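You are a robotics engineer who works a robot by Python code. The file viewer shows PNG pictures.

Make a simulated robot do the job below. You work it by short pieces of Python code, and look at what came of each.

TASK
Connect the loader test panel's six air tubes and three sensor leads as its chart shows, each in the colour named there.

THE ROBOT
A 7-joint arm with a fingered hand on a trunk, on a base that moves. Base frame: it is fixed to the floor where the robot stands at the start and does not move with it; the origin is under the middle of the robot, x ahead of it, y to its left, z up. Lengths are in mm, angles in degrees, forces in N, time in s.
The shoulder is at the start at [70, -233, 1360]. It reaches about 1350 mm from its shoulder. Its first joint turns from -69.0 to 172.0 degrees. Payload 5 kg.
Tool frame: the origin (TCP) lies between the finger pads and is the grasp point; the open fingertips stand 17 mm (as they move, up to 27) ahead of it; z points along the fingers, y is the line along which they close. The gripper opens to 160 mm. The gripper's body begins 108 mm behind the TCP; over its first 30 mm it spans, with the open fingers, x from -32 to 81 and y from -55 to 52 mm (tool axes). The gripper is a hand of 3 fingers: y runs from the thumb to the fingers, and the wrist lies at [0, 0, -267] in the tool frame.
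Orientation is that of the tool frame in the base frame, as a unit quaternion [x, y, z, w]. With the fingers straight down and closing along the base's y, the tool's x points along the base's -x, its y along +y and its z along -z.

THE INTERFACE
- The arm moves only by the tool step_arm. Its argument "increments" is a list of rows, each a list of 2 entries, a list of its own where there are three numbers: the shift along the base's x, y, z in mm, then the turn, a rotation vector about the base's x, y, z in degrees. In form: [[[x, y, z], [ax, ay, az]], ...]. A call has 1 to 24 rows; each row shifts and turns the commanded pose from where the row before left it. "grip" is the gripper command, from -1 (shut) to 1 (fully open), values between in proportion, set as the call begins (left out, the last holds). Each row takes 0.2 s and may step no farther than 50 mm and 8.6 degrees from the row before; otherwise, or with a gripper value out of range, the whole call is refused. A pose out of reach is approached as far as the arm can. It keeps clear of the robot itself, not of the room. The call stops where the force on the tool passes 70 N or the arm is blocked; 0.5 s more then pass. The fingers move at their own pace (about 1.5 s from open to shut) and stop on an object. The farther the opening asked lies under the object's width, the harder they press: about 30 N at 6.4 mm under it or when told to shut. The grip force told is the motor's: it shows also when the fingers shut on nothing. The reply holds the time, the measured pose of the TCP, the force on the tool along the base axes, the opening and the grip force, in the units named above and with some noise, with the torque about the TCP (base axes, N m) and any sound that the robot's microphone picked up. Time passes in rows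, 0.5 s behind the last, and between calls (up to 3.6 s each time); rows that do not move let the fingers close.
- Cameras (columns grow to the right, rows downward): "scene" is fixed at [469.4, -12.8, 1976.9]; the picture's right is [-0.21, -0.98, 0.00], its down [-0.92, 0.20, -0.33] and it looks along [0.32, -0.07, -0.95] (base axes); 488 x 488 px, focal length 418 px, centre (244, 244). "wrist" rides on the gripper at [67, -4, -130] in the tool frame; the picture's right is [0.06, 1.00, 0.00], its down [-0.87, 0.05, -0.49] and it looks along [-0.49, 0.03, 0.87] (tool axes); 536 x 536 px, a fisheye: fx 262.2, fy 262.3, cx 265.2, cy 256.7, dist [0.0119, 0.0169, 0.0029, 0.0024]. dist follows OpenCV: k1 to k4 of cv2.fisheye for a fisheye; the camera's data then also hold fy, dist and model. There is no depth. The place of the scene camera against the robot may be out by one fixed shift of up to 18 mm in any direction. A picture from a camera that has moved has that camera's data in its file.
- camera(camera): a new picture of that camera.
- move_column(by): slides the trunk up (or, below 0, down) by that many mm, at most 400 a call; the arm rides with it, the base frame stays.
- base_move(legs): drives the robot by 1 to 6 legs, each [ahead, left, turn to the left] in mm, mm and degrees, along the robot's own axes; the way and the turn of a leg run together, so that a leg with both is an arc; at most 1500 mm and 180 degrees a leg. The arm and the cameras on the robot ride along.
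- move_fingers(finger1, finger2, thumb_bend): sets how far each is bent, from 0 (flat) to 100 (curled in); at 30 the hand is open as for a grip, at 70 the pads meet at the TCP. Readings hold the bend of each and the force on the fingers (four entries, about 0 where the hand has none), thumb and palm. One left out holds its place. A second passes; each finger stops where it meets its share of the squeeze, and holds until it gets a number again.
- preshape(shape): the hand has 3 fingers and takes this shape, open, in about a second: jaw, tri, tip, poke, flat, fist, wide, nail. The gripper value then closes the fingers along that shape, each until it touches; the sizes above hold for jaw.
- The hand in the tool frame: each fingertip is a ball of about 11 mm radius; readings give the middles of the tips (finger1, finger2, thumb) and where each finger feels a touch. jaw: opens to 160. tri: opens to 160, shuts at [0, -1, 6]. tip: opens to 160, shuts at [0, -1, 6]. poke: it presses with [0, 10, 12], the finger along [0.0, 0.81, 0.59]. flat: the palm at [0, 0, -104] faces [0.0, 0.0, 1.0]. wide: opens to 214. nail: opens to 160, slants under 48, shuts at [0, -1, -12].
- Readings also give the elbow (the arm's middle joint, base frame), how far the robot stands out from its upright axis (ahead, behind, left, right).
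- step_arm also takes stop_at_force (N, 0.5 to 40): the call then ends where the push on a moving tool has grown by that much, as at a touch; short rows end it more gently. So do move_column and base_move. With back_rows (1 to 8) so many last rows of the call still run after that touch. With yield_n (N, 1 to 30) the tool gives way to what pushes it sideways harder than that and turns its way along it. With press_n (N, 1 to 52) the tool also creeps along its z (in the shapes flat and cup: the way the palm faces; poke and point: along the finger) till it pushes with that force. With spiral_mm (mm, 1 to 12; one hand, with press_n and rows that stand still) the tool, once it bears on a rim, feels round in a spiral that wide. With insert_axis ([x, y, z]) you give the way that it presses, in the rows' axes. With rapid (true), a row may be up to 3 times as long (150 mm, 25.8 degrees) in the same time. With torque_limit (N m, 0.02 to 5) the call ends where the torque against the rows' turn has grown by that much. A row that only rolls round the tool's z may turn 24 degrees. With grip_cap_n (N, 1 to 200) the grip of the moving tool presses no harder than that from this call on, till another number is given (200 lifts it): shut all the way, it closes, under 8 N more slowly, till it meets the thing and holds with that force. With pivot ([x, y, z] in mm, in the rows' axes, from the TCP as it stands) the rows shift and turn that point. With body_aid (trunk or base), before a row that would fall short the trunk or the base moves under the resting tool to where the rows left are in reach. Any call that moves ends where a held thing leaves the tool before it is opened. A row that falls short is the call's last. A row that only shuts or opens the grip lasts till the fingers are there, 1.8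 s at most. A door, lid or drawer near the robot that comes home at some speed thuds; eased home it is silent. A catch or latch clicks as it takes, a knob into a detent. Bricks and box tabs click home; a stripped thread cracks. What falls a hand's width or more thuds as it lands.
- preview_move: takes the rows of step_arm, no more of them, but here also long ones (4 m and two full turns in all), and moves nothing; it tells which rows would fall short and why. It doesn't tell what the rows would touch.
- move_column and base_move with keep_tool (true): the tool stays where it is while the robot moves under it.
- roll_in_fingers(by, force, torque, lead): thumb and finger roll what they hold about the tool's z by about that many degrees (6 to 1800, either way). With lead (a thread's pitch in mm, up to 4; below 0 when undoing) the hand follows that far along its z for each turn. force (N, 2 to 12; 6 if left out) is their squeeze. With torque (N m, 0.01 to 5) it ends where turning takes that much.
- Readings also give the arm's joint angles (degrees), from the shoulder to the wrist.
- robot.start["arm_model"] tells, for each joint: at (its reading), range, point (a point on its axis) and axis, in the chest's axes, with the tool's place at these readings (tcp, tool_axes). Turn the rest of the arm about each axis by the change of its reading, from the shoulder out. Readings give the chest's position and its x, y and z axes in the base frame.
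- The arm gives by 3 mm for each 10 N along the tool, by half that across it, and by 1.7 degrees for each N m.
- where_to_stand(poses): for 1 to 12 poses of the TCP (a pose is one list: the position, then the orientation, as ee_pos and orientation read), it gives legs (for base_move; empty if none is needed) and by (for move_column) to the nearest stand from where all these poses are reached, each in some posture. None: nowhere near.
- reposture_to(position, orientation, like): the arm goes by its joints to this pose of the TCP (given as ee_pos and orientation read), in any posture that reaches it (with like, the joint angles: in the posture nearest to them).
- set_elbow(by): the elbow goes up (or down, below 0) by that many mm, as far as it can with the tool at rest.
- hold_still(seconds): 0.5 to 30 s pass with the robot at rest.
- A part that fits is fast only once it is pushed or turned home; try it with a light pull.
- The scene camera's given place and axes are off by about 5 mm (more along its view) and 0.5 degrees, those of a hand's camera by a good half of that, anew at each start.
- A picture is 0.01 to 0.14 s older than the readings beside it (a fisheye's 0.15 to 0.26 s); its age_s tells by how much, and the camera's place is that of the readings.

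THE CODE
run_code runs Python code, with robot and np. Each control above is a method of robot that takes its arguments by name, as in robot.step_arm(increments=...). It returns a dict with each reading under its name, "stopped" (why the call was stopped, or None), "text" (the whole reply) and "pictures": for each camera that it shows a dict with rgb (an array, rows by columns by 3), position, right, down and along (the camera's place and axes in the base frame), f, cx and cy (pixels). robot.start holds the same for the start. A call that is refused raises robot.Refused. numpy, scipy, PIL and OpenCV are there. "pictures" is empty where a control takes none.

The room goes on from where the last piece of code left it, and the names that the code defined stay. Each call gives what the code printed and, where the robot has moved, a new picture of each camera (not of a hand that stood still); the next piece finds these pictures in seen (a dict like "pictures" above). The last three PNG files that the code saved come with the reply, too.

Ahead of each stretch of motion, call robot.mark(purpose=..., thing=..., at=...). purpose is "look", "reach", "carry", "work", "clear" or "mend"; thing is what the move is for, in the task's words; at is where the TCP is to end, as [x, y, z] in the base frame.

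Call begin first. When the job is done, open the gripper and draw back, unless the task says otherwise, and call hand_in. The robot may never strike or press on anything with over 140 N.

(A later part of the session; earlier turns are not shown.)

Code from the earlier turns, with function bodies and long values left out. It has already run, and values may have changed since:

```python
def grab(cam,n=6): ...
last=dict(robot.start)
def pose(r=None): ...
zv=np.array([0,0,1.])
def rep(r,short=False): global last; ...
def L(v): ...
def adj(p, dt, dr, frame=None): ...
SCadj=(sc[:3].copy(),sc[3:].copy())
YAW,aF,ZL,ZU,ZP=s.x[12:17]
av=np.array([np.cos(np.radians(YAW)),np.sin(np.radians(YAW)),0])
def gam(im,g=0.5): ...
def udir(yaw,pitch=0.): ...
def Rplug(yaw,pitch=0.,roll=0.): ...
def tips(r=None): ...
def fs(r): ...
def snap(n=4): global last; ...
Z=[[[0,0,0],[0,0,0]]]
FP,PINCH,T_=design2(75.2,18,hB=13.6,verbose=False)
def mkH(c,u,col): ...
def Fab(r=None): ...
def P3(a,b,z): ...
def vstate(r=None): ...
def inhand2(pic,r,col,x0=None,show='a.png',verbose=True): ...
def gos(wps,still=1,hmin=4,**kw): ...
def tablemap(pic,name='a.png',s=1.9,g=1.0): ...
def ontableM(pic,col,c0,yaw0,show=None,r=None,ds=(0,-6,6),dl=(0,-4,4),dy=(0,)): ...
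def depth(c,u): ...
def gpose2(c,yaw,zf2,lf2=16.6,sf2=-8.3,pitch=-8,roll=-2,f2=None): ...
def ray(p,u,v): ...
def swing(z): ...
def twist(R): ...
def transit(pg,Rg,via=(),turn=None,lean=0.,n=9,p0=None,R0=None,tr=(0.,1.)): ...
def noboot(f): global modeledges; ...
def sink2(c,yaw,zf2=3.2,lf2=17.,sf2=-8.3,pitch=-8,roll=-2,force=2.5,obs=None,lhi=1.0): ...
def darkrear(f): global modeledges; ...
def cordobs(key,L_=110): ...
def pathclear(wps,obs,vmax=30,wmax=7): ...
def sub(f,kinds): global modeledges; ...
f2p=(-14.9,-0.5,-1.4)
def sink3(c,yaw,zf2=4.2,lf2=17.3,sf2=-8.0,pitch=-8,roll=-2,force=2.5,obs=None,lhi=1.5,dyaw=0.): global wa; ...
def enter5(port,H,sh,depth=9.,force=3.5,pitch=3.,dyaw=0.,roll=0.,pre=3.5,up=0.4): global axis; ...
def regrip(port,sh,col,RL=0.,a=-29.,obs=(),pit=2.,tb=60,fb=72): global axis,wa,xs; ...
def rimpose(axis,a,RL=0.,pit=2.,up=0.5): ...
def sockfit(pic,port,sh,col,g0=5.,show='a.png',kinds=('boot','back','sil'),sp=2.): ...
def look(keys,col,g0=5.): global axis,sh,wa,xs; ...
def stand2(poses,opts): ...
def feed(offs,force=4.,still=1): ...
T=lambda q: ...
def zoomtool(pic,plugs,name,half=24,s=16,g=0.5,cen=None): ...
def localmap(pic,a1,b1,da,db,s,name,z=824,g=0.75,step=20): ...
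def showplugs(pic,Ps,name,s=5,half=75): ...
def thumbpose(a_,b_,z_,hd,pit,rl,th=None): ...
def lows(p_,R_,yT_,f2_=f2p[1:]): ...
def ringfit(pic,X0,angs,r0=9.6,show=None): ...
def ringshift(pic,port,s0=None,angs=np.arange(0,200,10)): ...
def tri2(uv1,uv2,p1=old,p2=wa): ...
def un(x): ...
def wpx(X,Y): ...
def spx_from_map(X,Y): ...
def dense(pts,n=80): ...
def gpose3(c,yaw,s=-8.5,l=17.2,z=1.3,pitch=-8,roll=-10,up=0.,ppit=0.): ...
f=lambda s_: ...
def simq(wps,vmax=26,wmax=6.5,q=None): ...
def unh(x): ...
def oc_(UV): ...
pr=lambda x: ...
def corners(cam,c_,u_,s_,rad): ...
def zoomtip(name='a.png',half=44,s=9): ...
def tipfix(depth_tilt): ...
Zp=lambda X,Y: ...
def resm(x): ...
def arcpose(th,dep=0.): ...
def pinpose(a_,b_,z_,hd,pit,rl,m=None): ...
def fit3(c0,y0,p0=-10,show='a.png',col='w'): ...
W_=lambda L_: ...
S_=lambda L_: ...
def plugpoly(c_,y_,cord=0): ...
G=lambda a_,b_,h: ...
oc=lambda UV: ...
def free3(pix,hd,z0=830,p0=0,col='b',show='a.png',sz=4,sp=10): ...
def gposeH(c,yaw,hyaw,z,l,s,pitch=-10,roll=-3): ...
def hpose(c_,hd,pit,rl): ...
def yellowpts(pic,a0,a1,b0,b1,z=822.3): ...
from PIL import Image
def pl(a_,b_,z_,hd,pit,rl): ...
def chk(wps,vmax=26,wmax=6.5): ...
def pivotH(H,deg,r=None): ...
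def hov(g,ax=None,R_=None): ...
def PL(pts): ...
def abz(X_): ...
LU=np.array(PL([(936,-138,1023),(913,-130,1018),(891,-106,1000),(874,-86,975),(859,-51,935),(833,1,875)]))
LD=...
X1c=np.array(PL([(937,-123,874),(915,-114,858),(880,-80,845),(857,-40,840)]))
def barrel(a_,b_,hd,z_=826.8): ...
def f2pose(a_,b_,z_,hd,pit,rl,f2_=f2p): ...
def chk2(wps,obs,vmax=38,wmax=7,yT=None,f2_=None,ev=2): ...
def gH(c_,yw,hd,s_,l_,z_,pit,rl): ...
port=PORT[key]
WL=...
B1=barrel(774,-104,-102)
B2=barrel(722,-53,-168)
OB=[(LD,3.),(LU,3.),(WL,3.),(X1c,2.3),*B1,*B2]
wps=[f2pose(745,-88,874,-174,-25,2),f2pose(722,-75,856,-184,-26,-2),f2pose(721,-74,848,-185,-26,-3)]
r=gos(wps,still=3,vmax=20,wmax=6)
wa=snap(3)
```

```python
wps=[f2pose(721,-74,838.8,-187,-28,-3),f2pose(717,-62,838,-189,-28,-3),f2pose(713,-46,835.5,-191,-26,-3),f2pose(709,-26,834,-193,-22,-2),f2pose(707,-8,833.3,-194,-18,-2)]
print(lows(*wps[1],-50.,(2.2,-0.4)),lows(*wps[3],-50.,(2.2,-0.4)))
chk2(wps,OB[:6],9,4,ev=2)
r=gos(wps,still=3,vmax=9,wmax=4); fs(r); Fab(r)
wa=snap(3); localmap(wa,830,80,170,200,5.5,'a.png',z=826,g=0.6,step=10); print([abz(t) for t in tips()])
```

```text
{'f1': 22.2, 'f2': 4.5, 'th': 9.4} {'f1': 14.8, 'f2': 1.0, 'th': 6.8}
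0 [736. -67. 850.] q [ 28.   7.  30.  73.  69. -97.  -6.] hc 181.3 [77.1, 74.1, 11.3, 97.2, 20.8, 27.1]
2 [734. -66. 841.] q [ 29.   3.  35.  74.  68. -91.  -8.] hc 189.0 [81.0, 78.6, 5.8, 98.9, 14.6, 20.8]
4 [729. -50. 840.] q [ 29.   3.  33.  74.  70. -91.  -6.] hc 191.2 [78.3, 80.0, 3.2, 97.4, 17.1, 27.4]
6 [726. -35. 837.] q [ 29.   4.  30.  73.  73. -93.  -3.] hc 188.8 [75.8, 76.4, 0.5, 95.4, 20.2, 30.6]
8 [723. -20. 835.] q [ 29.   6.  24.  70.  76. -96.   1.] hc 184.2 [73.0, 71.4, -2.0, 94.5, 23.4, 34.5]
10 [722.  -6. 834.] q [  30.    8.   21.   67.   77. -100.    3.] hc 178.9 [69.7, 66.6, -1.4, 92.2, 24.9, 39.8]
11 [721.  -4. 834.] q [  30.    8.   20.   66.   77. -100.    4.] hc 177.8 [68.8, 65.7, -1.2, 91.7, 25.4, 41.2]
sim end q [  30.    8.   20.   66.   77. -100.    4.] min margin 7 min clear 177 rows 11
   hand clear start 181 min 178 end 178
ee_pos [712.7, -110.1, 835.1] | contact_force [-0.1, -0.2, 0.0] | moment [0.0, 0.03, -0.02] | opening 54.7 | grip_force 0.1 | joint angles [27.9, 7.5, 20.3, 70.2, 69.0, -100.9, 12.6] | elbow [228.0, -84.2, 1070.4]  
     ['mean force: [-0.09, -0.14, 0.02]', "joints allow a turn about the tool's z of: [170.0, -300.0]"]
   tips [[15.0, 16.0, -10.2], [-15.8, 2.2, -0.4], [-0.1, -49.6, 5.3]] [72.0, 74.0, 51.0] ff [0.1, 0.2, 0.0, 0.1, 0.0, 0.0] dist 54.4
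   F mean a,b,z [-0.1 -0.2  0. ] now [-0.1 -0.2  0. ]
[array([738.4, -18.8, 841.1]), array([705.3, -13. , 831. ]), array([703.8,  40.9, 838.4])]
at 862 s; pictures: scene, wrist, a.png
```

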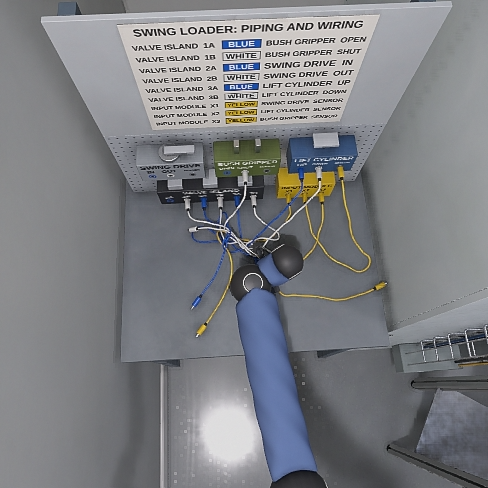

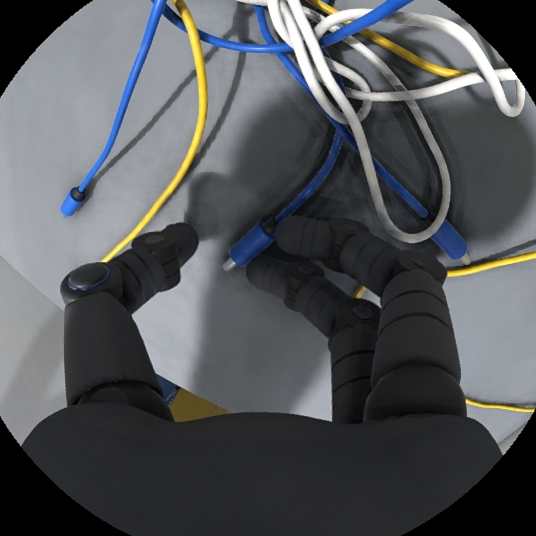

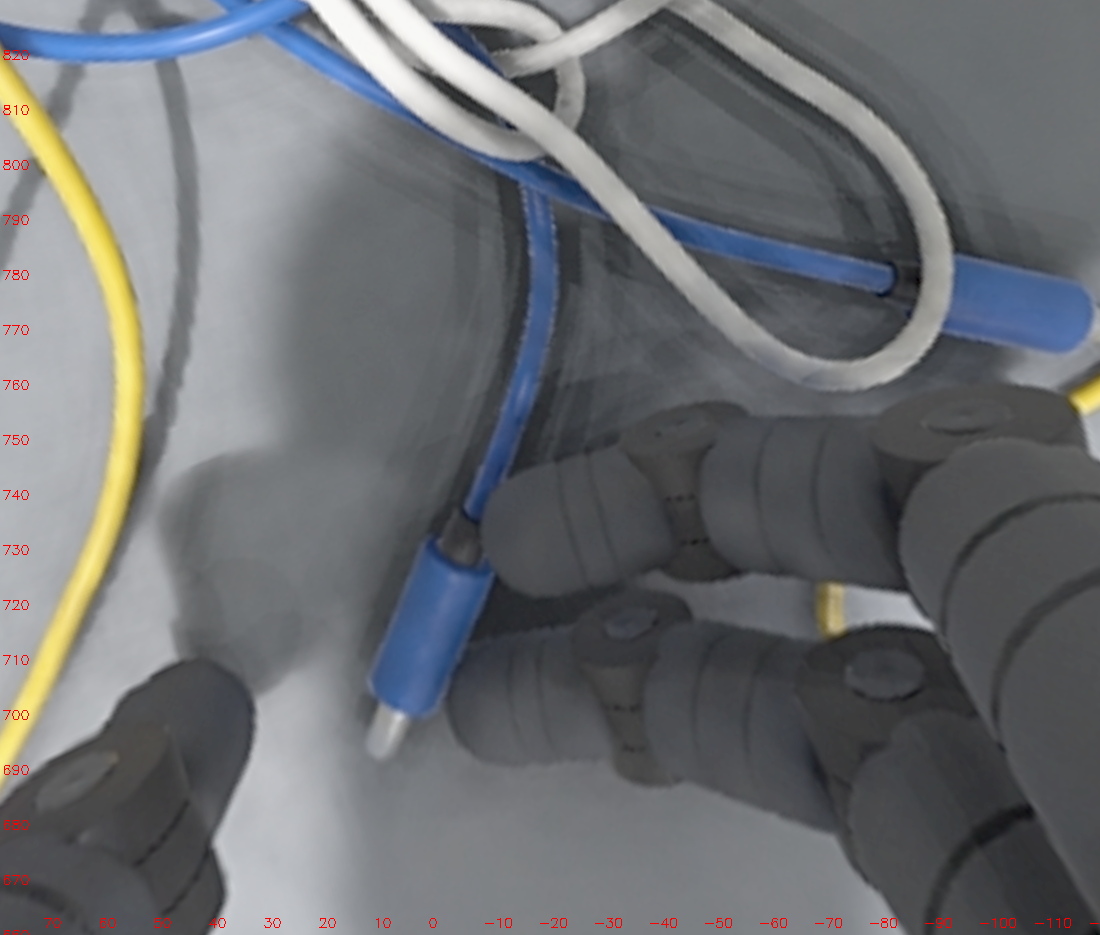

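```python
c2,y2=ontableM(wa,'b',P3(716,0.5,827),YAW-203,r=last,show='b.png',ds=(0,),dl=(0,))
robot.mark(purpose='reach',thing='blue tube for 1A',at=L(c2))
r=rep(robot.move_fingers(thumb_bend=59.5,finger2=75.2)); fs(r)
kw=dict(pitch=-6.5,roll=-2,f2=f2p)
w1=gpose2(c2,y2,6.5,19.5,-2,pitch=-12,roll=-2,f2=f2p); w2=gpose2(c2,y2,5.5,18,-8,**kw); w3=gpose2(c2,y2,4.2,17.4,-8,**kw)
print(lows(*w3,-36.),lows(*w3,-25.)); chk2([w1,w2,w3],OB[:6],5,3,ev=2)
```

```text
ontableM a,b 718.6 1.0 heading -201.7 pitch -9.4 {'boot': 17, 'front': 17, 'back': 1, 'sil': 26} rms 0.27
ee_pos [712.8, -110.1, 835.1] | contact_force [0.2, 0.3, 0.1] | moment [0.0, 0.01, -0.02] | opening 39.8 | grip_force 0.7 | joint angles [27.9, 7.5, 20.3, 70.2, 69.0, -100.8, 12.6] | elbow [228.0, -84.2, 1070.4]  
     ['mean force: [0.14, -0.15, -0.06]']
   tips [[15.0, 16.0, -10.2], [-15.1, 0.2, -1.6], [0.4, -34.3, 4.5]] [72.0, 75.0, 59.0] ff [0.0, 0.0, 0.0, 0.0, 0.0, 0.0] dist 38.3
{'f1': 1.4, 'f2': 1.2, 'th': 4.4} {'f1': 1.4, 'f2': 1.2, 'th': 1.0}
0 [721.  -4. 835.] q [  29.    7.   22.   69.   69. -100.   12.] hc 177.6 [69.0, 66.0, -0.5, 92.2, 26.2, 41.6]
2 [723. -10. 834.] q [  29.    8.   21.   67.   69. -101.   14.] hc 171.5 [71.9, 57.8, -3.1, 93.3, 21.4, 34.4]
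4 [727. -15. 833.] q [  31.    9.   21.   64.   70. -103.   17.] hc 162.9 [73.2, 47.2, -5.8, 93.5, 16.4, 27.0]
6 [732. -16. 831.] q [  33.   11.   21.   59.   69. -106.   19.] hc 149.3 [57.5, 31.8, -10.9, 88.7, 8.5, 19.7]
8 [734. -16. 829.] q [  34.   11.   22.   56.   69. -106.   19.] hc 144.1 [50.9, 25.2, -13.1, 86.5, 3.8, 16.6]
at 863 s; pictures: scene, wrist, b.png
```

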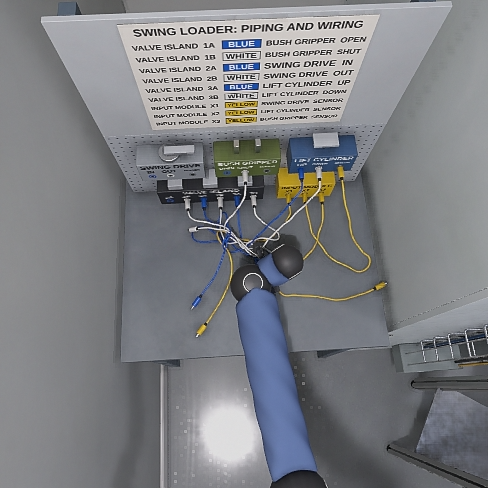

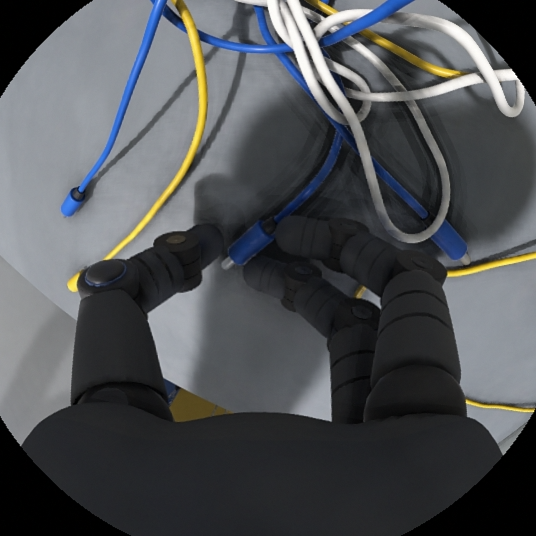

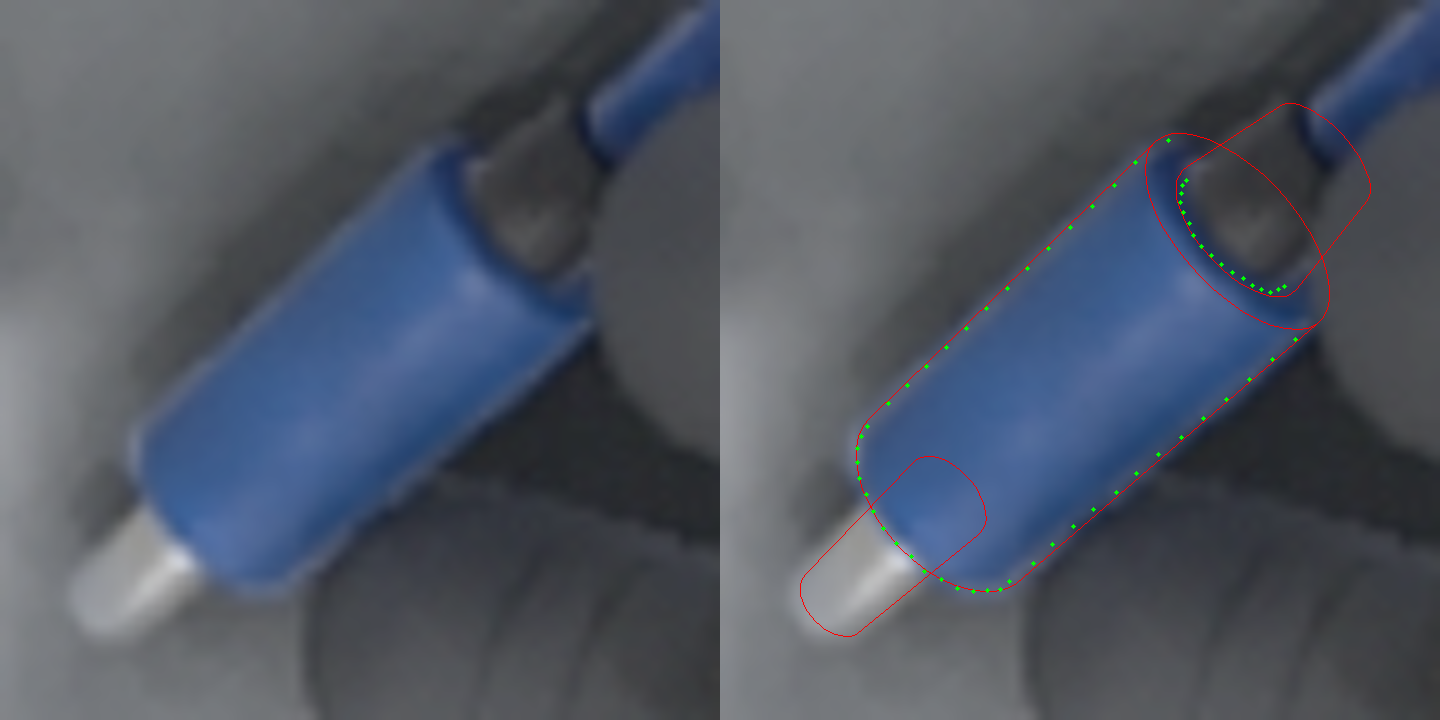

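```python
wa=snap(3); c3,y3_,p3_=fit3(c2,y2,p0=-8,show='b.png',col='b')
w1=gpose3(c3,y3_,-2,19.5,4,-13,-3,0,p3_); w2=gpose3(c3,y3_,-8.3,18.2,1.8,-9,-3.5,0,p3_)
print(lows(*w2,-36.),lows(*w2,-25.))
r=gos([w1,w2],still=3,vmax=5,wmax=3,stop_at_force=4); fs(r); Fab(r)
wa=snap(4); c3,y3_,p3_=fit3(c3,y3_,p0=-8,show='a.png',col='b'); p,R=pose(); print(lows(p,R,-36.),lows(p,R,-25.))
```

```text
fit a,b 719.0 1.8 heading -203.3 pitch -8.9 {'boot': 17, 'front': 17, 'back': 2, 'sil': 26} rms 0.39 f2 [ 6.7 17.4  4.3] th [ 17.5 -19.    9.3] yaw off 369.4
{'f1': 3.1, 'f2': 1.4, 'th': 5.4} {'f1': 3.1, 'f2': 1.4, 'th': 2.0}
sim end q [  33.   10.   24.   60.   70. -104.   17.] min margin 11 min clear 167 rows 7
   hand clear start 179 min 151 end 151
ee_pos [723.8, -122.7, 833.1] | contact_force [-0.5, -0.2, -0.5] | moment [-0.03, 0.0, 0.0] | opening 39.8 | grip_force 0.1 | joint angles [31.5, 9.3, 23.5, 63.1, 66.2, -104.6, 22.3] | elbow [259.1, -94.4, 1093.5]  
     ['mean force: [-0.32, -0.3, 0.05]', "joints allow a turn about the tool's z of: [160.0, -310.0]"]
   tips [[15.0, 16.0, -10.2], [-15.1, 0.2, -1.6], [0.4, -34.3, 4.5]] [72.0, 75.0, 59.0] ff [0.0, 0.0, 0.0, 0.1, 0.0, 0.0] dist 38.3
   F mean a,b,z [-0.3 -0.3  0. ] now [-0.5 -0.3 -0.5]
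   fit a,b 721.1 1.4 heading -200.9 pitch -5.2 {'boot': 17, 'front': 17, 'back': 2, 'sil': 26} rms 0.61 f2 [-5.  17.2  4.5] th [ -2.3 -20.6   9.7] yaw off 357.3
{'f1': 5.4, 'f2': 3.5, 'th': 7.5} {'f1': 5.4, 'f2': 3.5, 'th': 4.1}
at 865 s; pictures: scene, wrist, b.png, a.png
```

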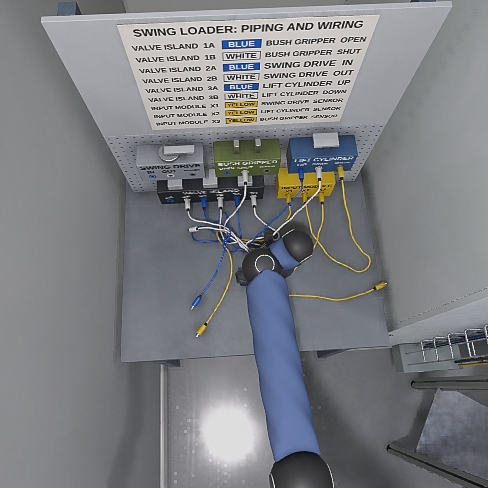

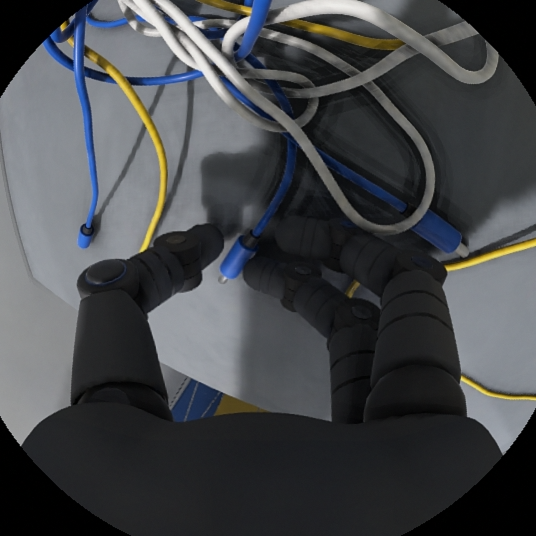

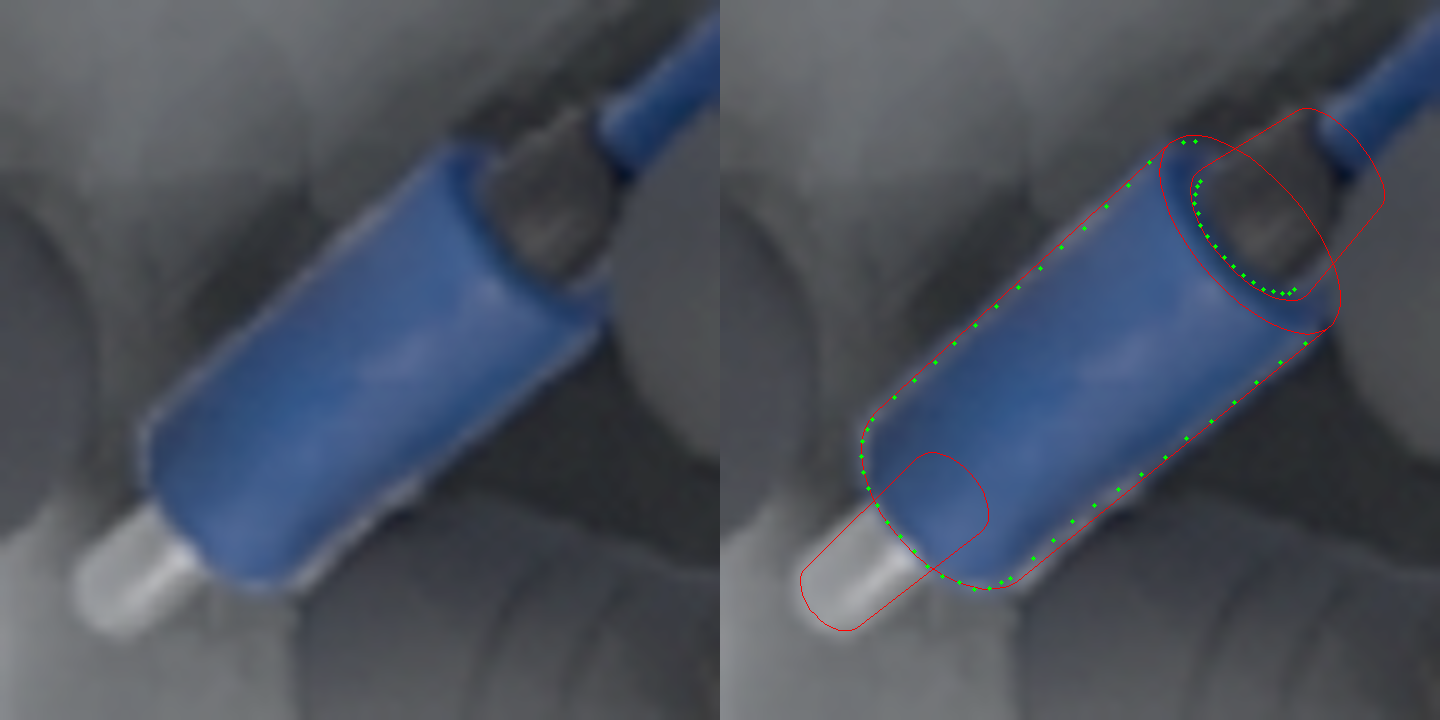

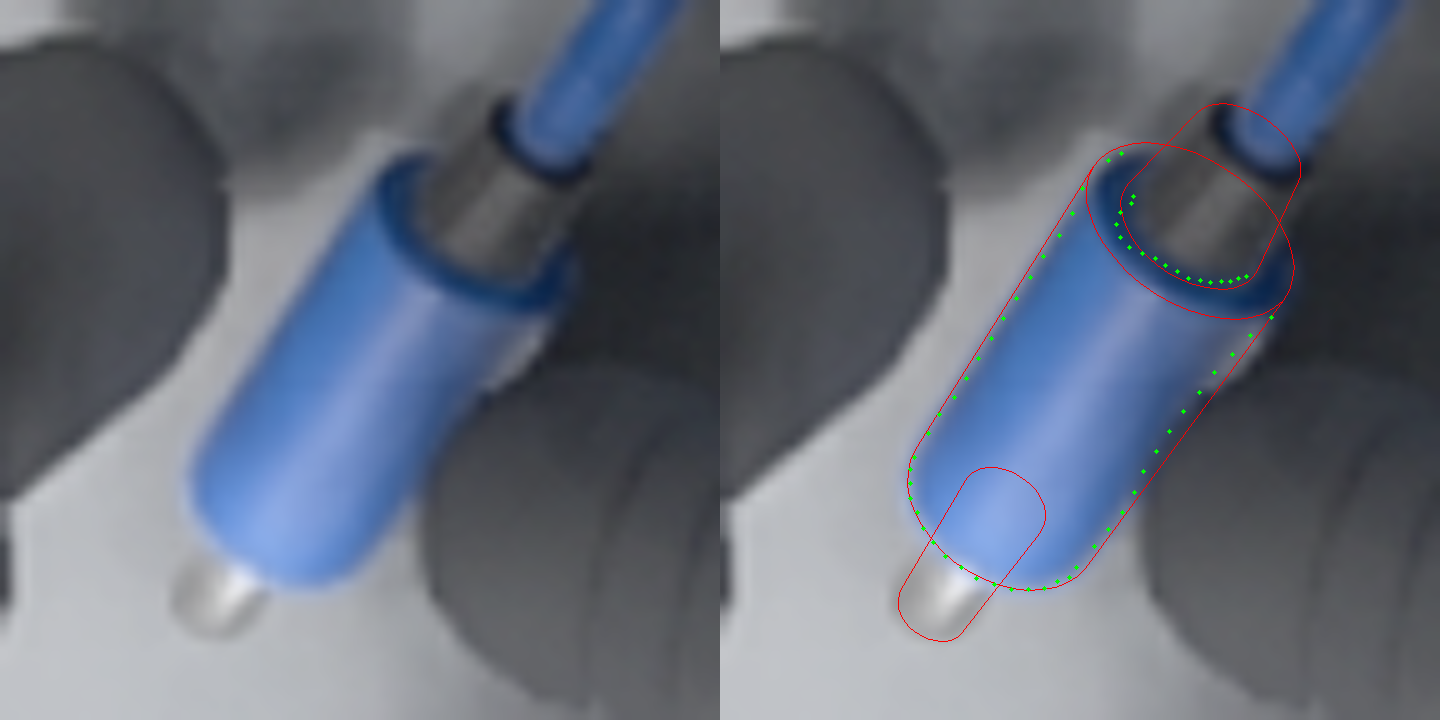

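```python
p,R=pose(); ub=udir(y3_)
R2_=Rplug(y3_+1,-8,-2)@FP.T; f2w=p+R@np.array(f2p)-ub*3.0-zv*2.2
r=gos([(f2w-R2_@np.array(f2p),R2_)],still=3,vmax=1.5,wmax=1,stop_at_force=3); fs(r); Fab(r)
wa=snap(5); c3,y3_,p3_=fit3(c3,y3_,p0=-5,show='a.png',col='b'); p,R=pose(); print(lows(p,R,-36.),lows(p,R,-25.))
```

```text
sim end q [  33.   10.   23.   59.   64. -104.   22.] min margin 11 min clear 155 rows 6
   hand clear start 151 min 144 end 144
ee_pos [727.0, -120.6, 829.9] | contact_force [-0.5, 0.5, -0.1] | moment [-0.01, -0.02, -0.02] | opening 39.8 | grip_force 0.0 | joint angles [32.6, 10.5, 21.6, 60.0, 64.6, -105.4, 22.6] | elbow [269.6, -102.1, 1101.7]  
     ['mean force: [-0.08, -0.09, 0.4]', "joints allow a turn about the tool's z of: [160.0, -310.0]"]
   tips [[15.0, 16.0, -10.2], [-15.1, 0.2, -1.6], [0.4, -34.3, 4.5]] [72.0, 75.0, 59.0] ff [0.0, 0.2, 0.0, 0.1, 0.0, 0.0] dist 38.3
   F mean a,b,z [-0.1 -0.1  0.4] now [-0.6  0.4 -0.1]
   fit a,b 722.1 2.2 heading -201.4 pitch -5.5 {'boot': 16, 'front': 17, 'back': 2, 'sil': 26} rms 0.41 f2 [-8.2 17.6  1.7] th [ -3.5 -20.1   6. ] yaw off 360.6
{'f1': 2.8, 'f2': 1.1, 'th': 4.0} {'f1': 2.8, 'f2': 1.1, 'th': 0.8}
at 867 s; pictures: scene, wrist, a.png
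```

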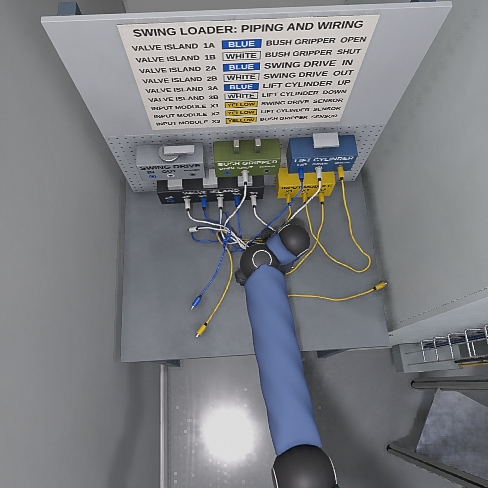

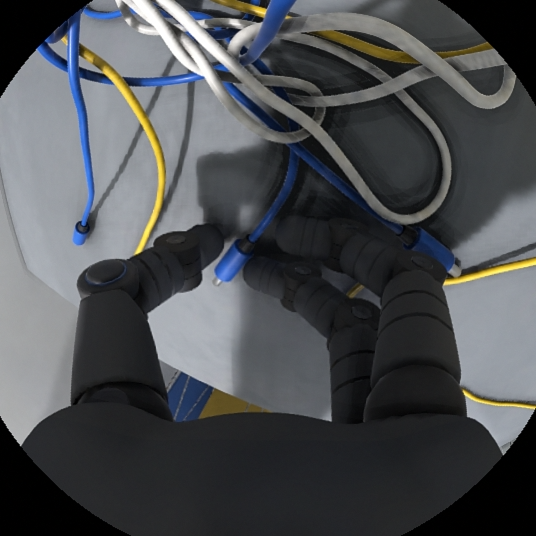

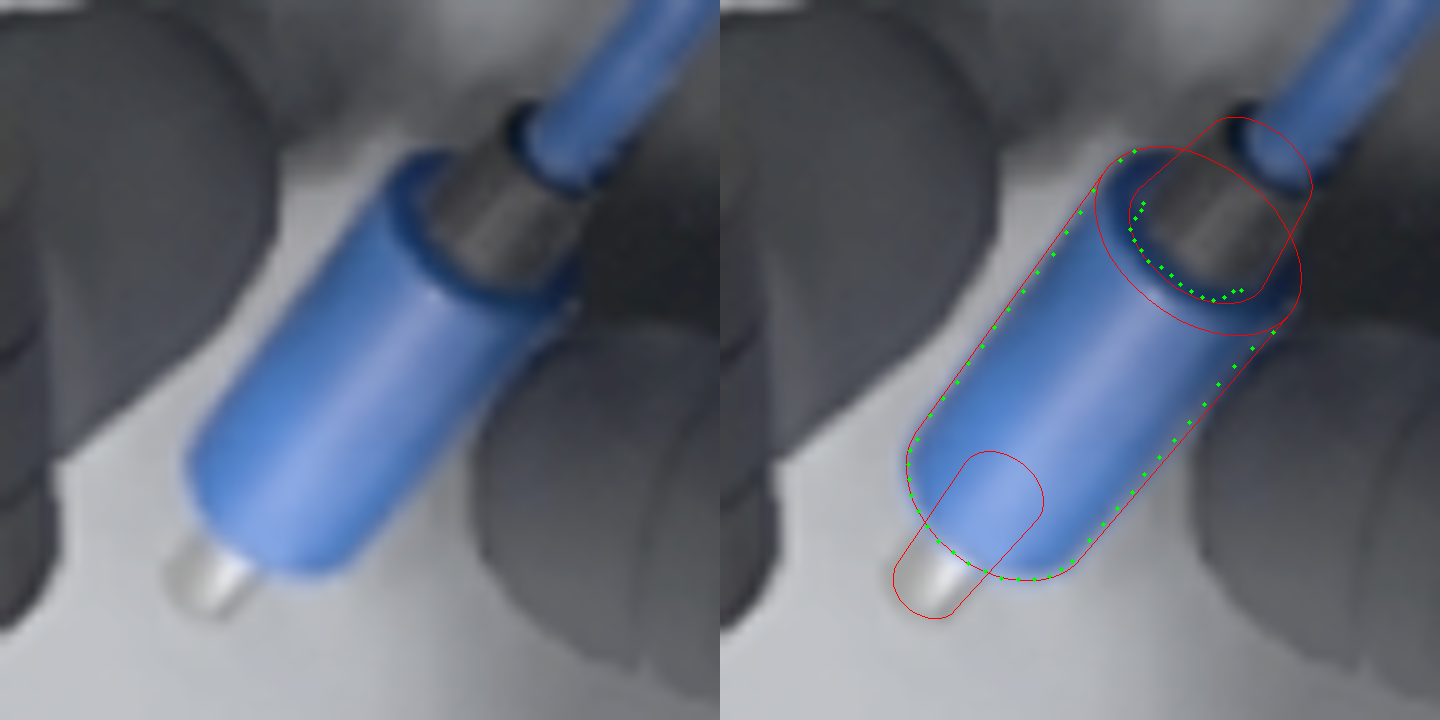

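```python
r=rep(robot.move_fingers(thumb_bend=63,finger2=76)); fs(r); Fab(r); vstate()
```

```text
ee_pos [727.3, -122.6, 830.8] | contact_force [-0.2, 0.2, 0.6] | moment [0.08, 0.02, 0.03] | opening 31.4 | grip_force 7.7 | joint angles [32.6, 10.5, 21.6, 60.0, 64.6, -105.5, 22.7] | elbow [270.2, -101.7, 1101.5]  
     ['mean force: [0.0, 0.21, 0.59]', 'touch: [-, [-8.9, -4.1, 7.1], [-3.9, -17.3, 6.7]]']
   tips [[15.0, 16.0, -10.2], [-14.8, 1.5, -1.6], [-0.4, -24.7, 5.1]] [72.0, 75.0, 64.0] ff [0.1, 7.0, 0.0, 0.1, 7.3, 0.1] dist 30.6
   F mean a,b,z [-0.   0.2  0.6] now [-0.2  0.2  0.6]
   dist 30.6  f2 touch offset [ 5.9 -5.6  8.7] 11.9  thumb offset [-3.5  7.4  1.6]
at 868 s; pictures: scene, wrist
```

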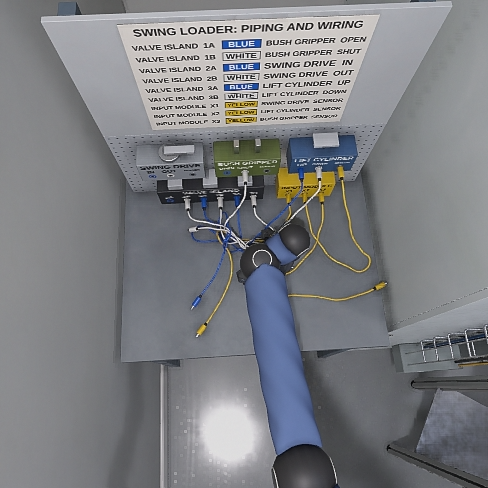

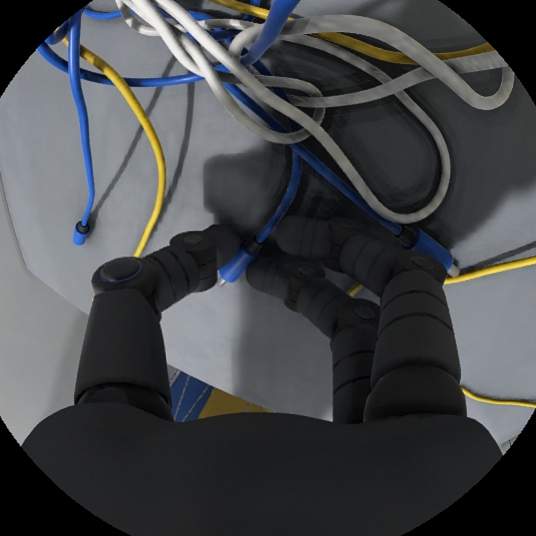

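```python
r=rep(robot.move_fingers(thumb_bend=65.5,finger2=79)); fs(r); Fab(r); vstate()
wa=snap(3); c,u,x=inhand2(wa,last,'b',show='a.png')
```

```text
ee_pos [727.4, -121.1, 830.6] | contact_force [-0.8, 1.5, 4.7] | moment [0.08, -0.01, 0.0] | opening 28.1 | grip_force 14.4 | joint angles [32.7, 10.5, 21.7, 60.0, 64.5, -105.7, 22.6] | elbow [270.2, -101.7, 1101.5]  
     ['mean force: [-0.03, 0.56, 1.77]', 'touch: [-, [-8.9, -1.1, 7.8], [-1.1, -15.2, 10.3]]']
   tips [[14.6, 16.3, -8.9], [-14.7, 3.7, -1.7], [-0.1, -20.5, 6.0]] [72.0, 74.0, 67.0] ff [0.0, 12.8, 0.0, 0.1, 16.5, 0.1] dist 29.3
   F mean a,b,z [-0.1  0.5  1.8] now [-1.   1.4  4.7]
   dist 29.3  f2 touch offset [ 5.8 -4.8  9.5] 12.1  thumb offset [-1.   5.3  4.3]
inhand c [-14.61 -11.4   10.1 ] phi,tilt [32.27 12.38] sd [1.02 0.15 1.56 0.53 0.99] dT 15.6 d2 16.1 dM 2.6 s_T -21.9 s_2 -24.1 tip [-37.57 -25.89  16.06] {'boot': 12, 'front': 14, 'back': 0, 'sil': 7} rms 0.18
at 869 s; pictures: scene, wrist, a.png
```

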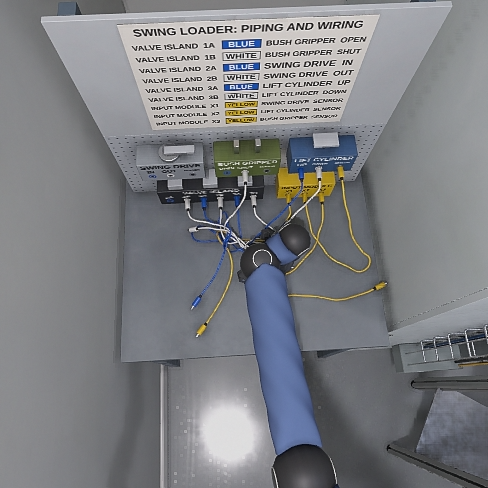

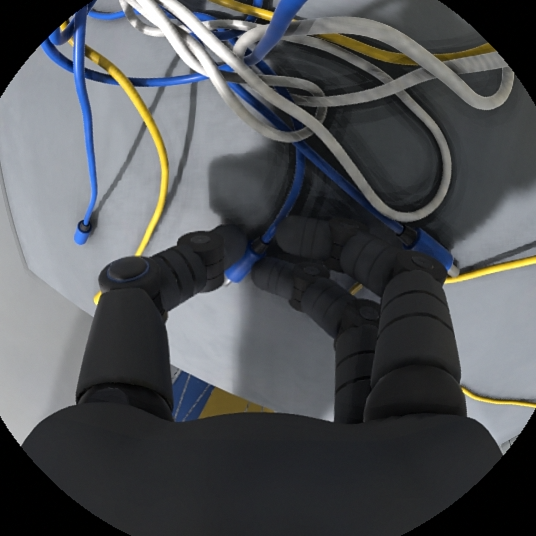

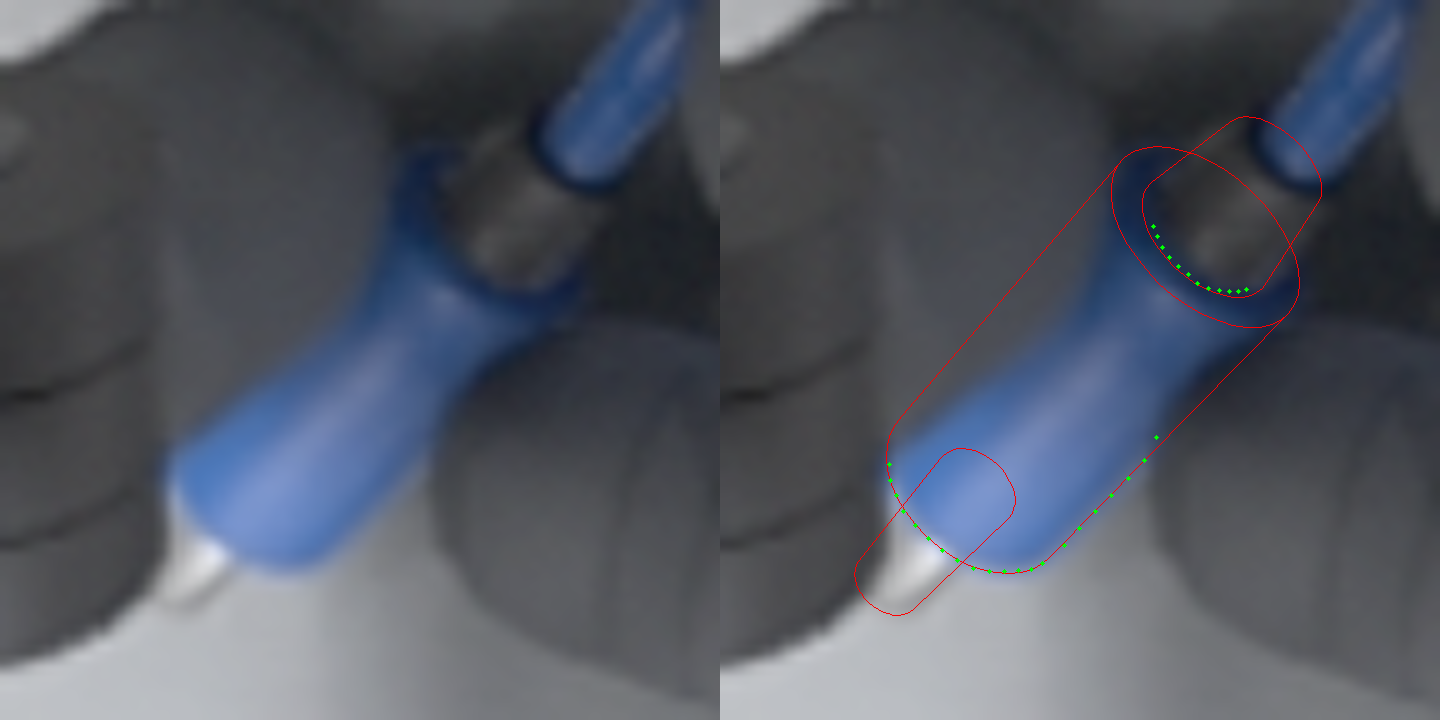

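```python
robot.mark(purpose='carry',thing='blue tube to VALVE ISLAND 1A',at=L(port-av*40))
r=rep(robot.step_arm(increments=[[L(zv*1.0),[0,0,0]]]*4+Z*4)); fs(r); Fab(r); vstate()
wa=snap(3)
if 'touch' in last and not isinstance(last['touch'][1],str) and last['touch'][1] is not None: c,u,x=inhand2(wa,last,'b',show='a.png')
```

```text
ee_pos [727.1, -122.0, 833.2] | contact_force [0.0, -0.3, 1.0] | moment [-0.02, 0.01, -0.01] | opening 26.7 | grip_force 13.6 | joint angles [32.5, 10.8, 21.1, 60.4, 64.6, -106.1, 22.9] | elbow [270.0, -102.8, 1101.1]  
     ['mean force: [0.21, 0.07, -0.07]', 'touch: [-, [-9.7, -0.7, 7.3], [-4.0, -11.5, 7.2]]', "joints allow a turn about the tool's z of: [160.0, -310.0]"]
   tips [[15.0, 17.6, -9.6], [-15.1, 4.1, -1.1], [0.4, -20.0, 4.7]] [71.0, 73.0, 67.0] ff [0.0, 14.6, 0.0, 0.0, 13.4, 0.1] dist 29.2
   F mean a,b,z [ 0.2  0.1 -0.1] now [ 0.  -0.3  1. ]
   dist 29.2  f2 touch offset [ 5.4 -4.8  8.4] 11.1  thumb offset [-4.4  8.5  2.5]
inhand c [-13.65  -9.72   8.73] phi,tilt [31.96 12.83] sd [0.99 0.13 1.51 0.54 0.96] dT 16.4 d2 15.0 dM 0.6 s_T -21.0 s_2 -21.9 tip [-36.65 -24.07  14.91] {'boot': 12, 'front': 15, 'back': 0, 'sil': 5} rms 0.26
at 871 s; pictures: scene, wrist, a.png
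```

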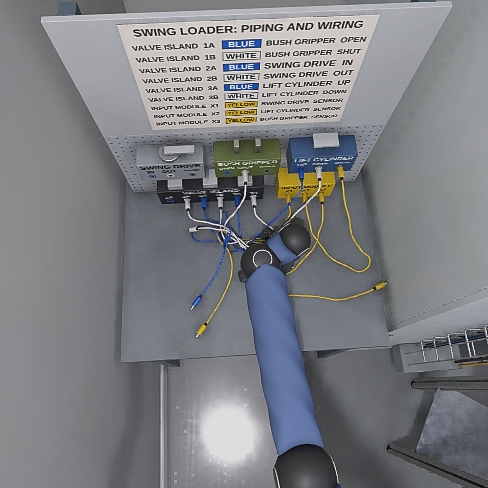

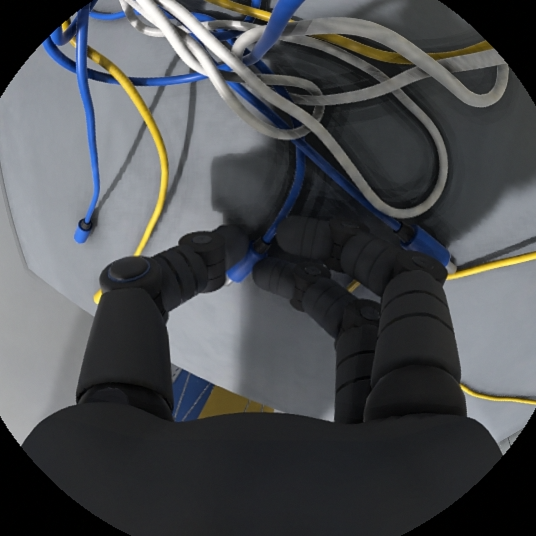

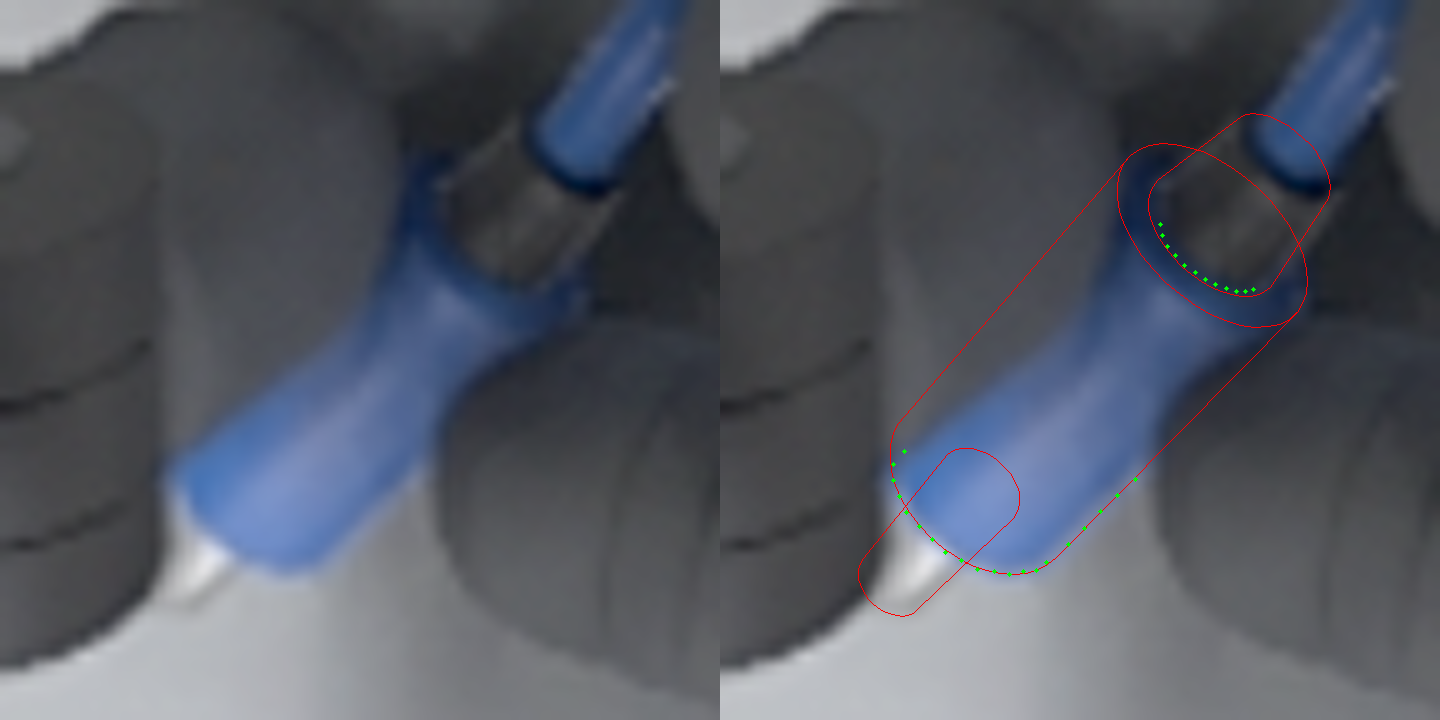

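```python
H=mkH(c,u,'b')
print([(j['range']) for j in robot.start['arm_model']['joints']] if 'joints' in robot.start['arm_model'] else robot.start['arm_model'])
OBc=[(np.array(PL([(938,5,1022),(900,50,970),(865,80,905),(845,55,895),(815,10,880)])),8.)]
wps=[pl(712,25,860,-212,0,0),pl(700,100,900,-245,0,0),pl(725,190,915,-290,0,0),pl(800,232,910,-335,0,0),pl(890,222,885,-360,0,0),pl(940,219,874,-360,0,0)]
chk2(wps,OBc,30,7,ev=3)
```

```text
{'at': [-20.1, 131.96, 25.75, 142.01, -57.57, 22.29, 75.63], 'range': [[-66.0, 170.0], [-23.0, 147.0], [-147.0, 147.0], [2.0, 144.0], [-84.0, 84.0], [-115.0, 115.0], [-172.0, 172.0]], 'point': [[66.5, -138.9, 1.4], [66.5, -226.9, 1.8], [104.9, -351.6, 108.2], [230.6, -631.9, 356.5], [437.9, -317.0, 158.4], [472.9, -326.6, 71.5], [473.1, -327.1, 16.5]], 'axis': [[0.0, -1.0, 0.0047], [-0.94, 0.0016, 0.3412], [0.2281, -0.7407, 0.632], [-0.1798, 0.6059, 0.775], [0.8946, -0.227, 0.385], [0.2489, 0.9685, -0.0073], [0.0041, -0.0086, -1.0]], 'slides': [False, False, False, False, False, False, False], 'tcp': [474.0, -328.9, -195.3], 'tool_axes': [[-1.0, 0.0006, -0.0041], [0.0006, 1.0, -0.0086], [0.0041, -0.0086, -1.0]]}
0 [739. -14. 832.] q [  33.   11.   23.   59.   64. -105.   22.] hc 141.3 [53.4]
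3 [721.  28. 876.] q [  31.   13.   10.   66.   73. -114.   39.] hc 162.6 [61.7]
6 [708.  69. 900.] q [  28.   13.    3.   73.   83. -115.   57.] hc 192.9 [90.9]
9 [705. 111. 911.] q [  29.   12.   -2.   76.   91. -111.   75.] hc 215.2 [122.1]
12 [710. 154. 918.] q [  31.    9.   -6.   74.  100. -104.   89.] hc 186.2 [136.8]
15 [723. 185. 919.] q [  39.    9.  -13.   63.  125. -103.   89.] hc 137.8 [137.9]
18 [749. 213. 918.] q [  48.    9.  -26.   44.  140. -111.  100.] hc 97.0 [133.4]
21 [790. 227. 913.] q [  62.    8.  -92.    9.  129. -168.  157.] hc 63.1 [119.3]
24 [864. 224. 892.] q [  61.   21.  -96.   38.  120. -159. -168.] hc 41.8 [94.0]
27 [922. 221. 878.] q [  59.   11.  -89.    9.  123. -164.  175.] hc 16.6 [106.7]
at 871 s; pictures: none, as the robot has not moved
```

```python
OBc=[(np.array(PL([(938,5,1022),(900,50,970),(865,80,905),(845,55,895),(815,10,880)])),8.),(LU,3.),(WL,3.)]
wA=[pl(718,0,858,-192,-6,0),pl(706,-10,905,-150,-10,8),pl(700,5,945,-95,0,16)]
wB=[pl(712,60,960,-45,12,12),pl(760,160,945,-5,10,4),pl(850,215,900,0,5,0),pl(875,219,885,0,3,0)]
chk2(wA+wB,OBc,30,7,ev=3)
```

```text
0 [739. -14. 832.] q [  33.   11.   23.   59.   64. -105.   22.] hc 141.3 [53.4, 25.0, -12.2]
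3 [734.  -5. 872.] q [  30.   14.   12.   66.   59. -111.   19.] hc 152.4 [46.0, 59.6, 18.6]
6 [727.  -4. 897.] q [  28.   16.    6.   71.   51. -113.   11.] hc 168.4 [44.5, 45.1, 42.8]
9 [720.  -2. 916.] q [  27.   18.    2.   76.   44. -114.    2.] hc 166.8 [52.8, 54.5, 62.1]
12 [712.   5. 932.] q [  26.   20.   -2.   79.   36. -115.   -6.] hc 175.5 [70.1, 83.1, 83.0]
15 [705.  15. 945.] q [  25.   21.   -6.   83.   29. -115.  -15.] hc 193.0 [93.1, 113.8, 107.3]
18 [702.  29. 952.] q [  24.   22.   -9.   87.   21. -113.  -24.] hc 210.8 [109.3, 131.7, 117.8]
21 [700.  47. 958.] q [  23.   22.  -12.   89.   14. -110.  -34.] hc 190.5 [116.6, 140.4, 126.1]
24 [699.  71. 961.] q [  22.   23.  -14.   92.    7. -106.  -44.] hc 166.5 [124.5, 149.5, 136.8]
27 [710. 111. 957.] q [  23.   20.  -13.   91.   -1. -102.  -57.] hc 141.4 [126.0, 153.8, 141.9]
30 [739. 161. 947.] q [ 26.  17. -11.  85.  -9. -96. -71.] hc 111.0 [116.4, 164.9, 158.0]
33 [803. 208. 917.] q [ 35.  14. -14.  67. -12. -91. -74.] hc 59.3 [99.8, 178.0, 181.9]
36 [856. 221. 888.] q [ 44.  13. -15.  49. -12. -84. -77.] hc 43.1 [88.1, 181.5, 193.8]
at 871 s; pictures: none, as the robot has not moved
```

```python
wA=[pl(720,0,858,-192,-7,1),pl(710,-8,902,-150,-14,12),pl(706,8,942,-95,-2,21)]
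chk2(wA,OBc,30,7,ev=3)
r=gos(wA,still=3,vmax=30,wmax=7); fs(r); Fab(r); vstate()
wa=snap(3); Image.fromarray(gam(wa['rgb'],0.7)).resize((1072,1072),Image.LANCZOS).save('c.png')
sc=adj(grab('scene',3),*SCadj); tablemap(sc,'b.png')
if 'touch' in last and not isinstance(last['touch'][1],str) and last['touch'][1] is not None: c,u,x=inhand2(wa,last,'b',show='a.png')
```

```text
0 [739. -14. 832.] q [  33.   11.   23.   59.   64. -105.   22.] hc 141.3 [53.4, 25.0, -12.2]
3 [736.  -5. 871.] q [  30.   14.   11.   66.   60. -109.   20.] hc 152.1 [44.1, 58.8, 17.9]
6 [731.  -2. 895.] q [  28.   16.    5.   73.   53. -110.   12.] hc 168.3 [43.2, 45.5, 42.6]
9 [724.  -0. 912.] q [  25.   17.    1.   79.   47. -110.    4.] hc 167.6 [52.4, 57.3, 62.4]
12 [718.   6. 928.] q [  24.   19.   -3.   82.   39. -111.   -5.] hc 173.4 [67.6, 83.3, 81.2]
15 [712.  17. 941.] q [  23.   21.   -6.   85.   32. -110.  -14.] hc 187.8 [88.6, 111.2, 101.3]
18 [708.  26. 948.] q [  22.   21.   -8.   88.   27. -109.  -20.] hc 202.7 [102.7, 124.2, 110.4]
sim end q [  22.   21.   -8.   88.   27. -109.  -20.] min margin 4 min clear 152 rows 18
   hand clear start 141 min 143 end 203
ee_pos [702.5, -77.5, 948.9] | contact_force [0.8, 0.6, -0.2] | moment [-0.02, 0.0, -0.03] | opening 26.9 | grip_force 13.3 | joint angles [22.2, 21.5, -8.3, 88.8, 25.8, -110.1, -19.5] | elbow [215.1, -214.5, 1072.1]  
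     ['mean force: [0.03, 0.0, -0.21]', 'touch: [-, [-9.7, 0.7, 6.7], [-4.5, -11.3, 6.8]]', "joints allow a turn about the tool's z of: [210.0, -200.0]"]
   tips [[15.0, 17.6, -9.6], [-15.1, 4.1, -1.1], [0.1, -19.3, 5.5]] [71.0, 73.0, 67.0] ff [0.0, 14.9, 0.0, 0.0, 13.8, 0.1] dist 28.7
   F mean a,b,z [ 0.   0.  -0.2] now [ 0.7  0.7 -0.2]
   dist 28.7  f2 touch offset [ 5.4 -3.4  7.8] 10.1  thumb offset [-4.6  8.   1.3]
inhand c [-14.31  -9.52   9.63] phi,tilt [32.6  12.91] sd [0.69 0.11 1.06 0.43 0.76] dT 16.2 d2 14.9 dM 1.0 s_T -21.4 s_2 -22.7 tip [-37.14 -24.12  15.84] {'boot': 17, 'front': 14, 'back': 2, 'sil': 5} rms 0.24
at 876 s; pictures: scene, wrist, c.png, b.png, a.png
```

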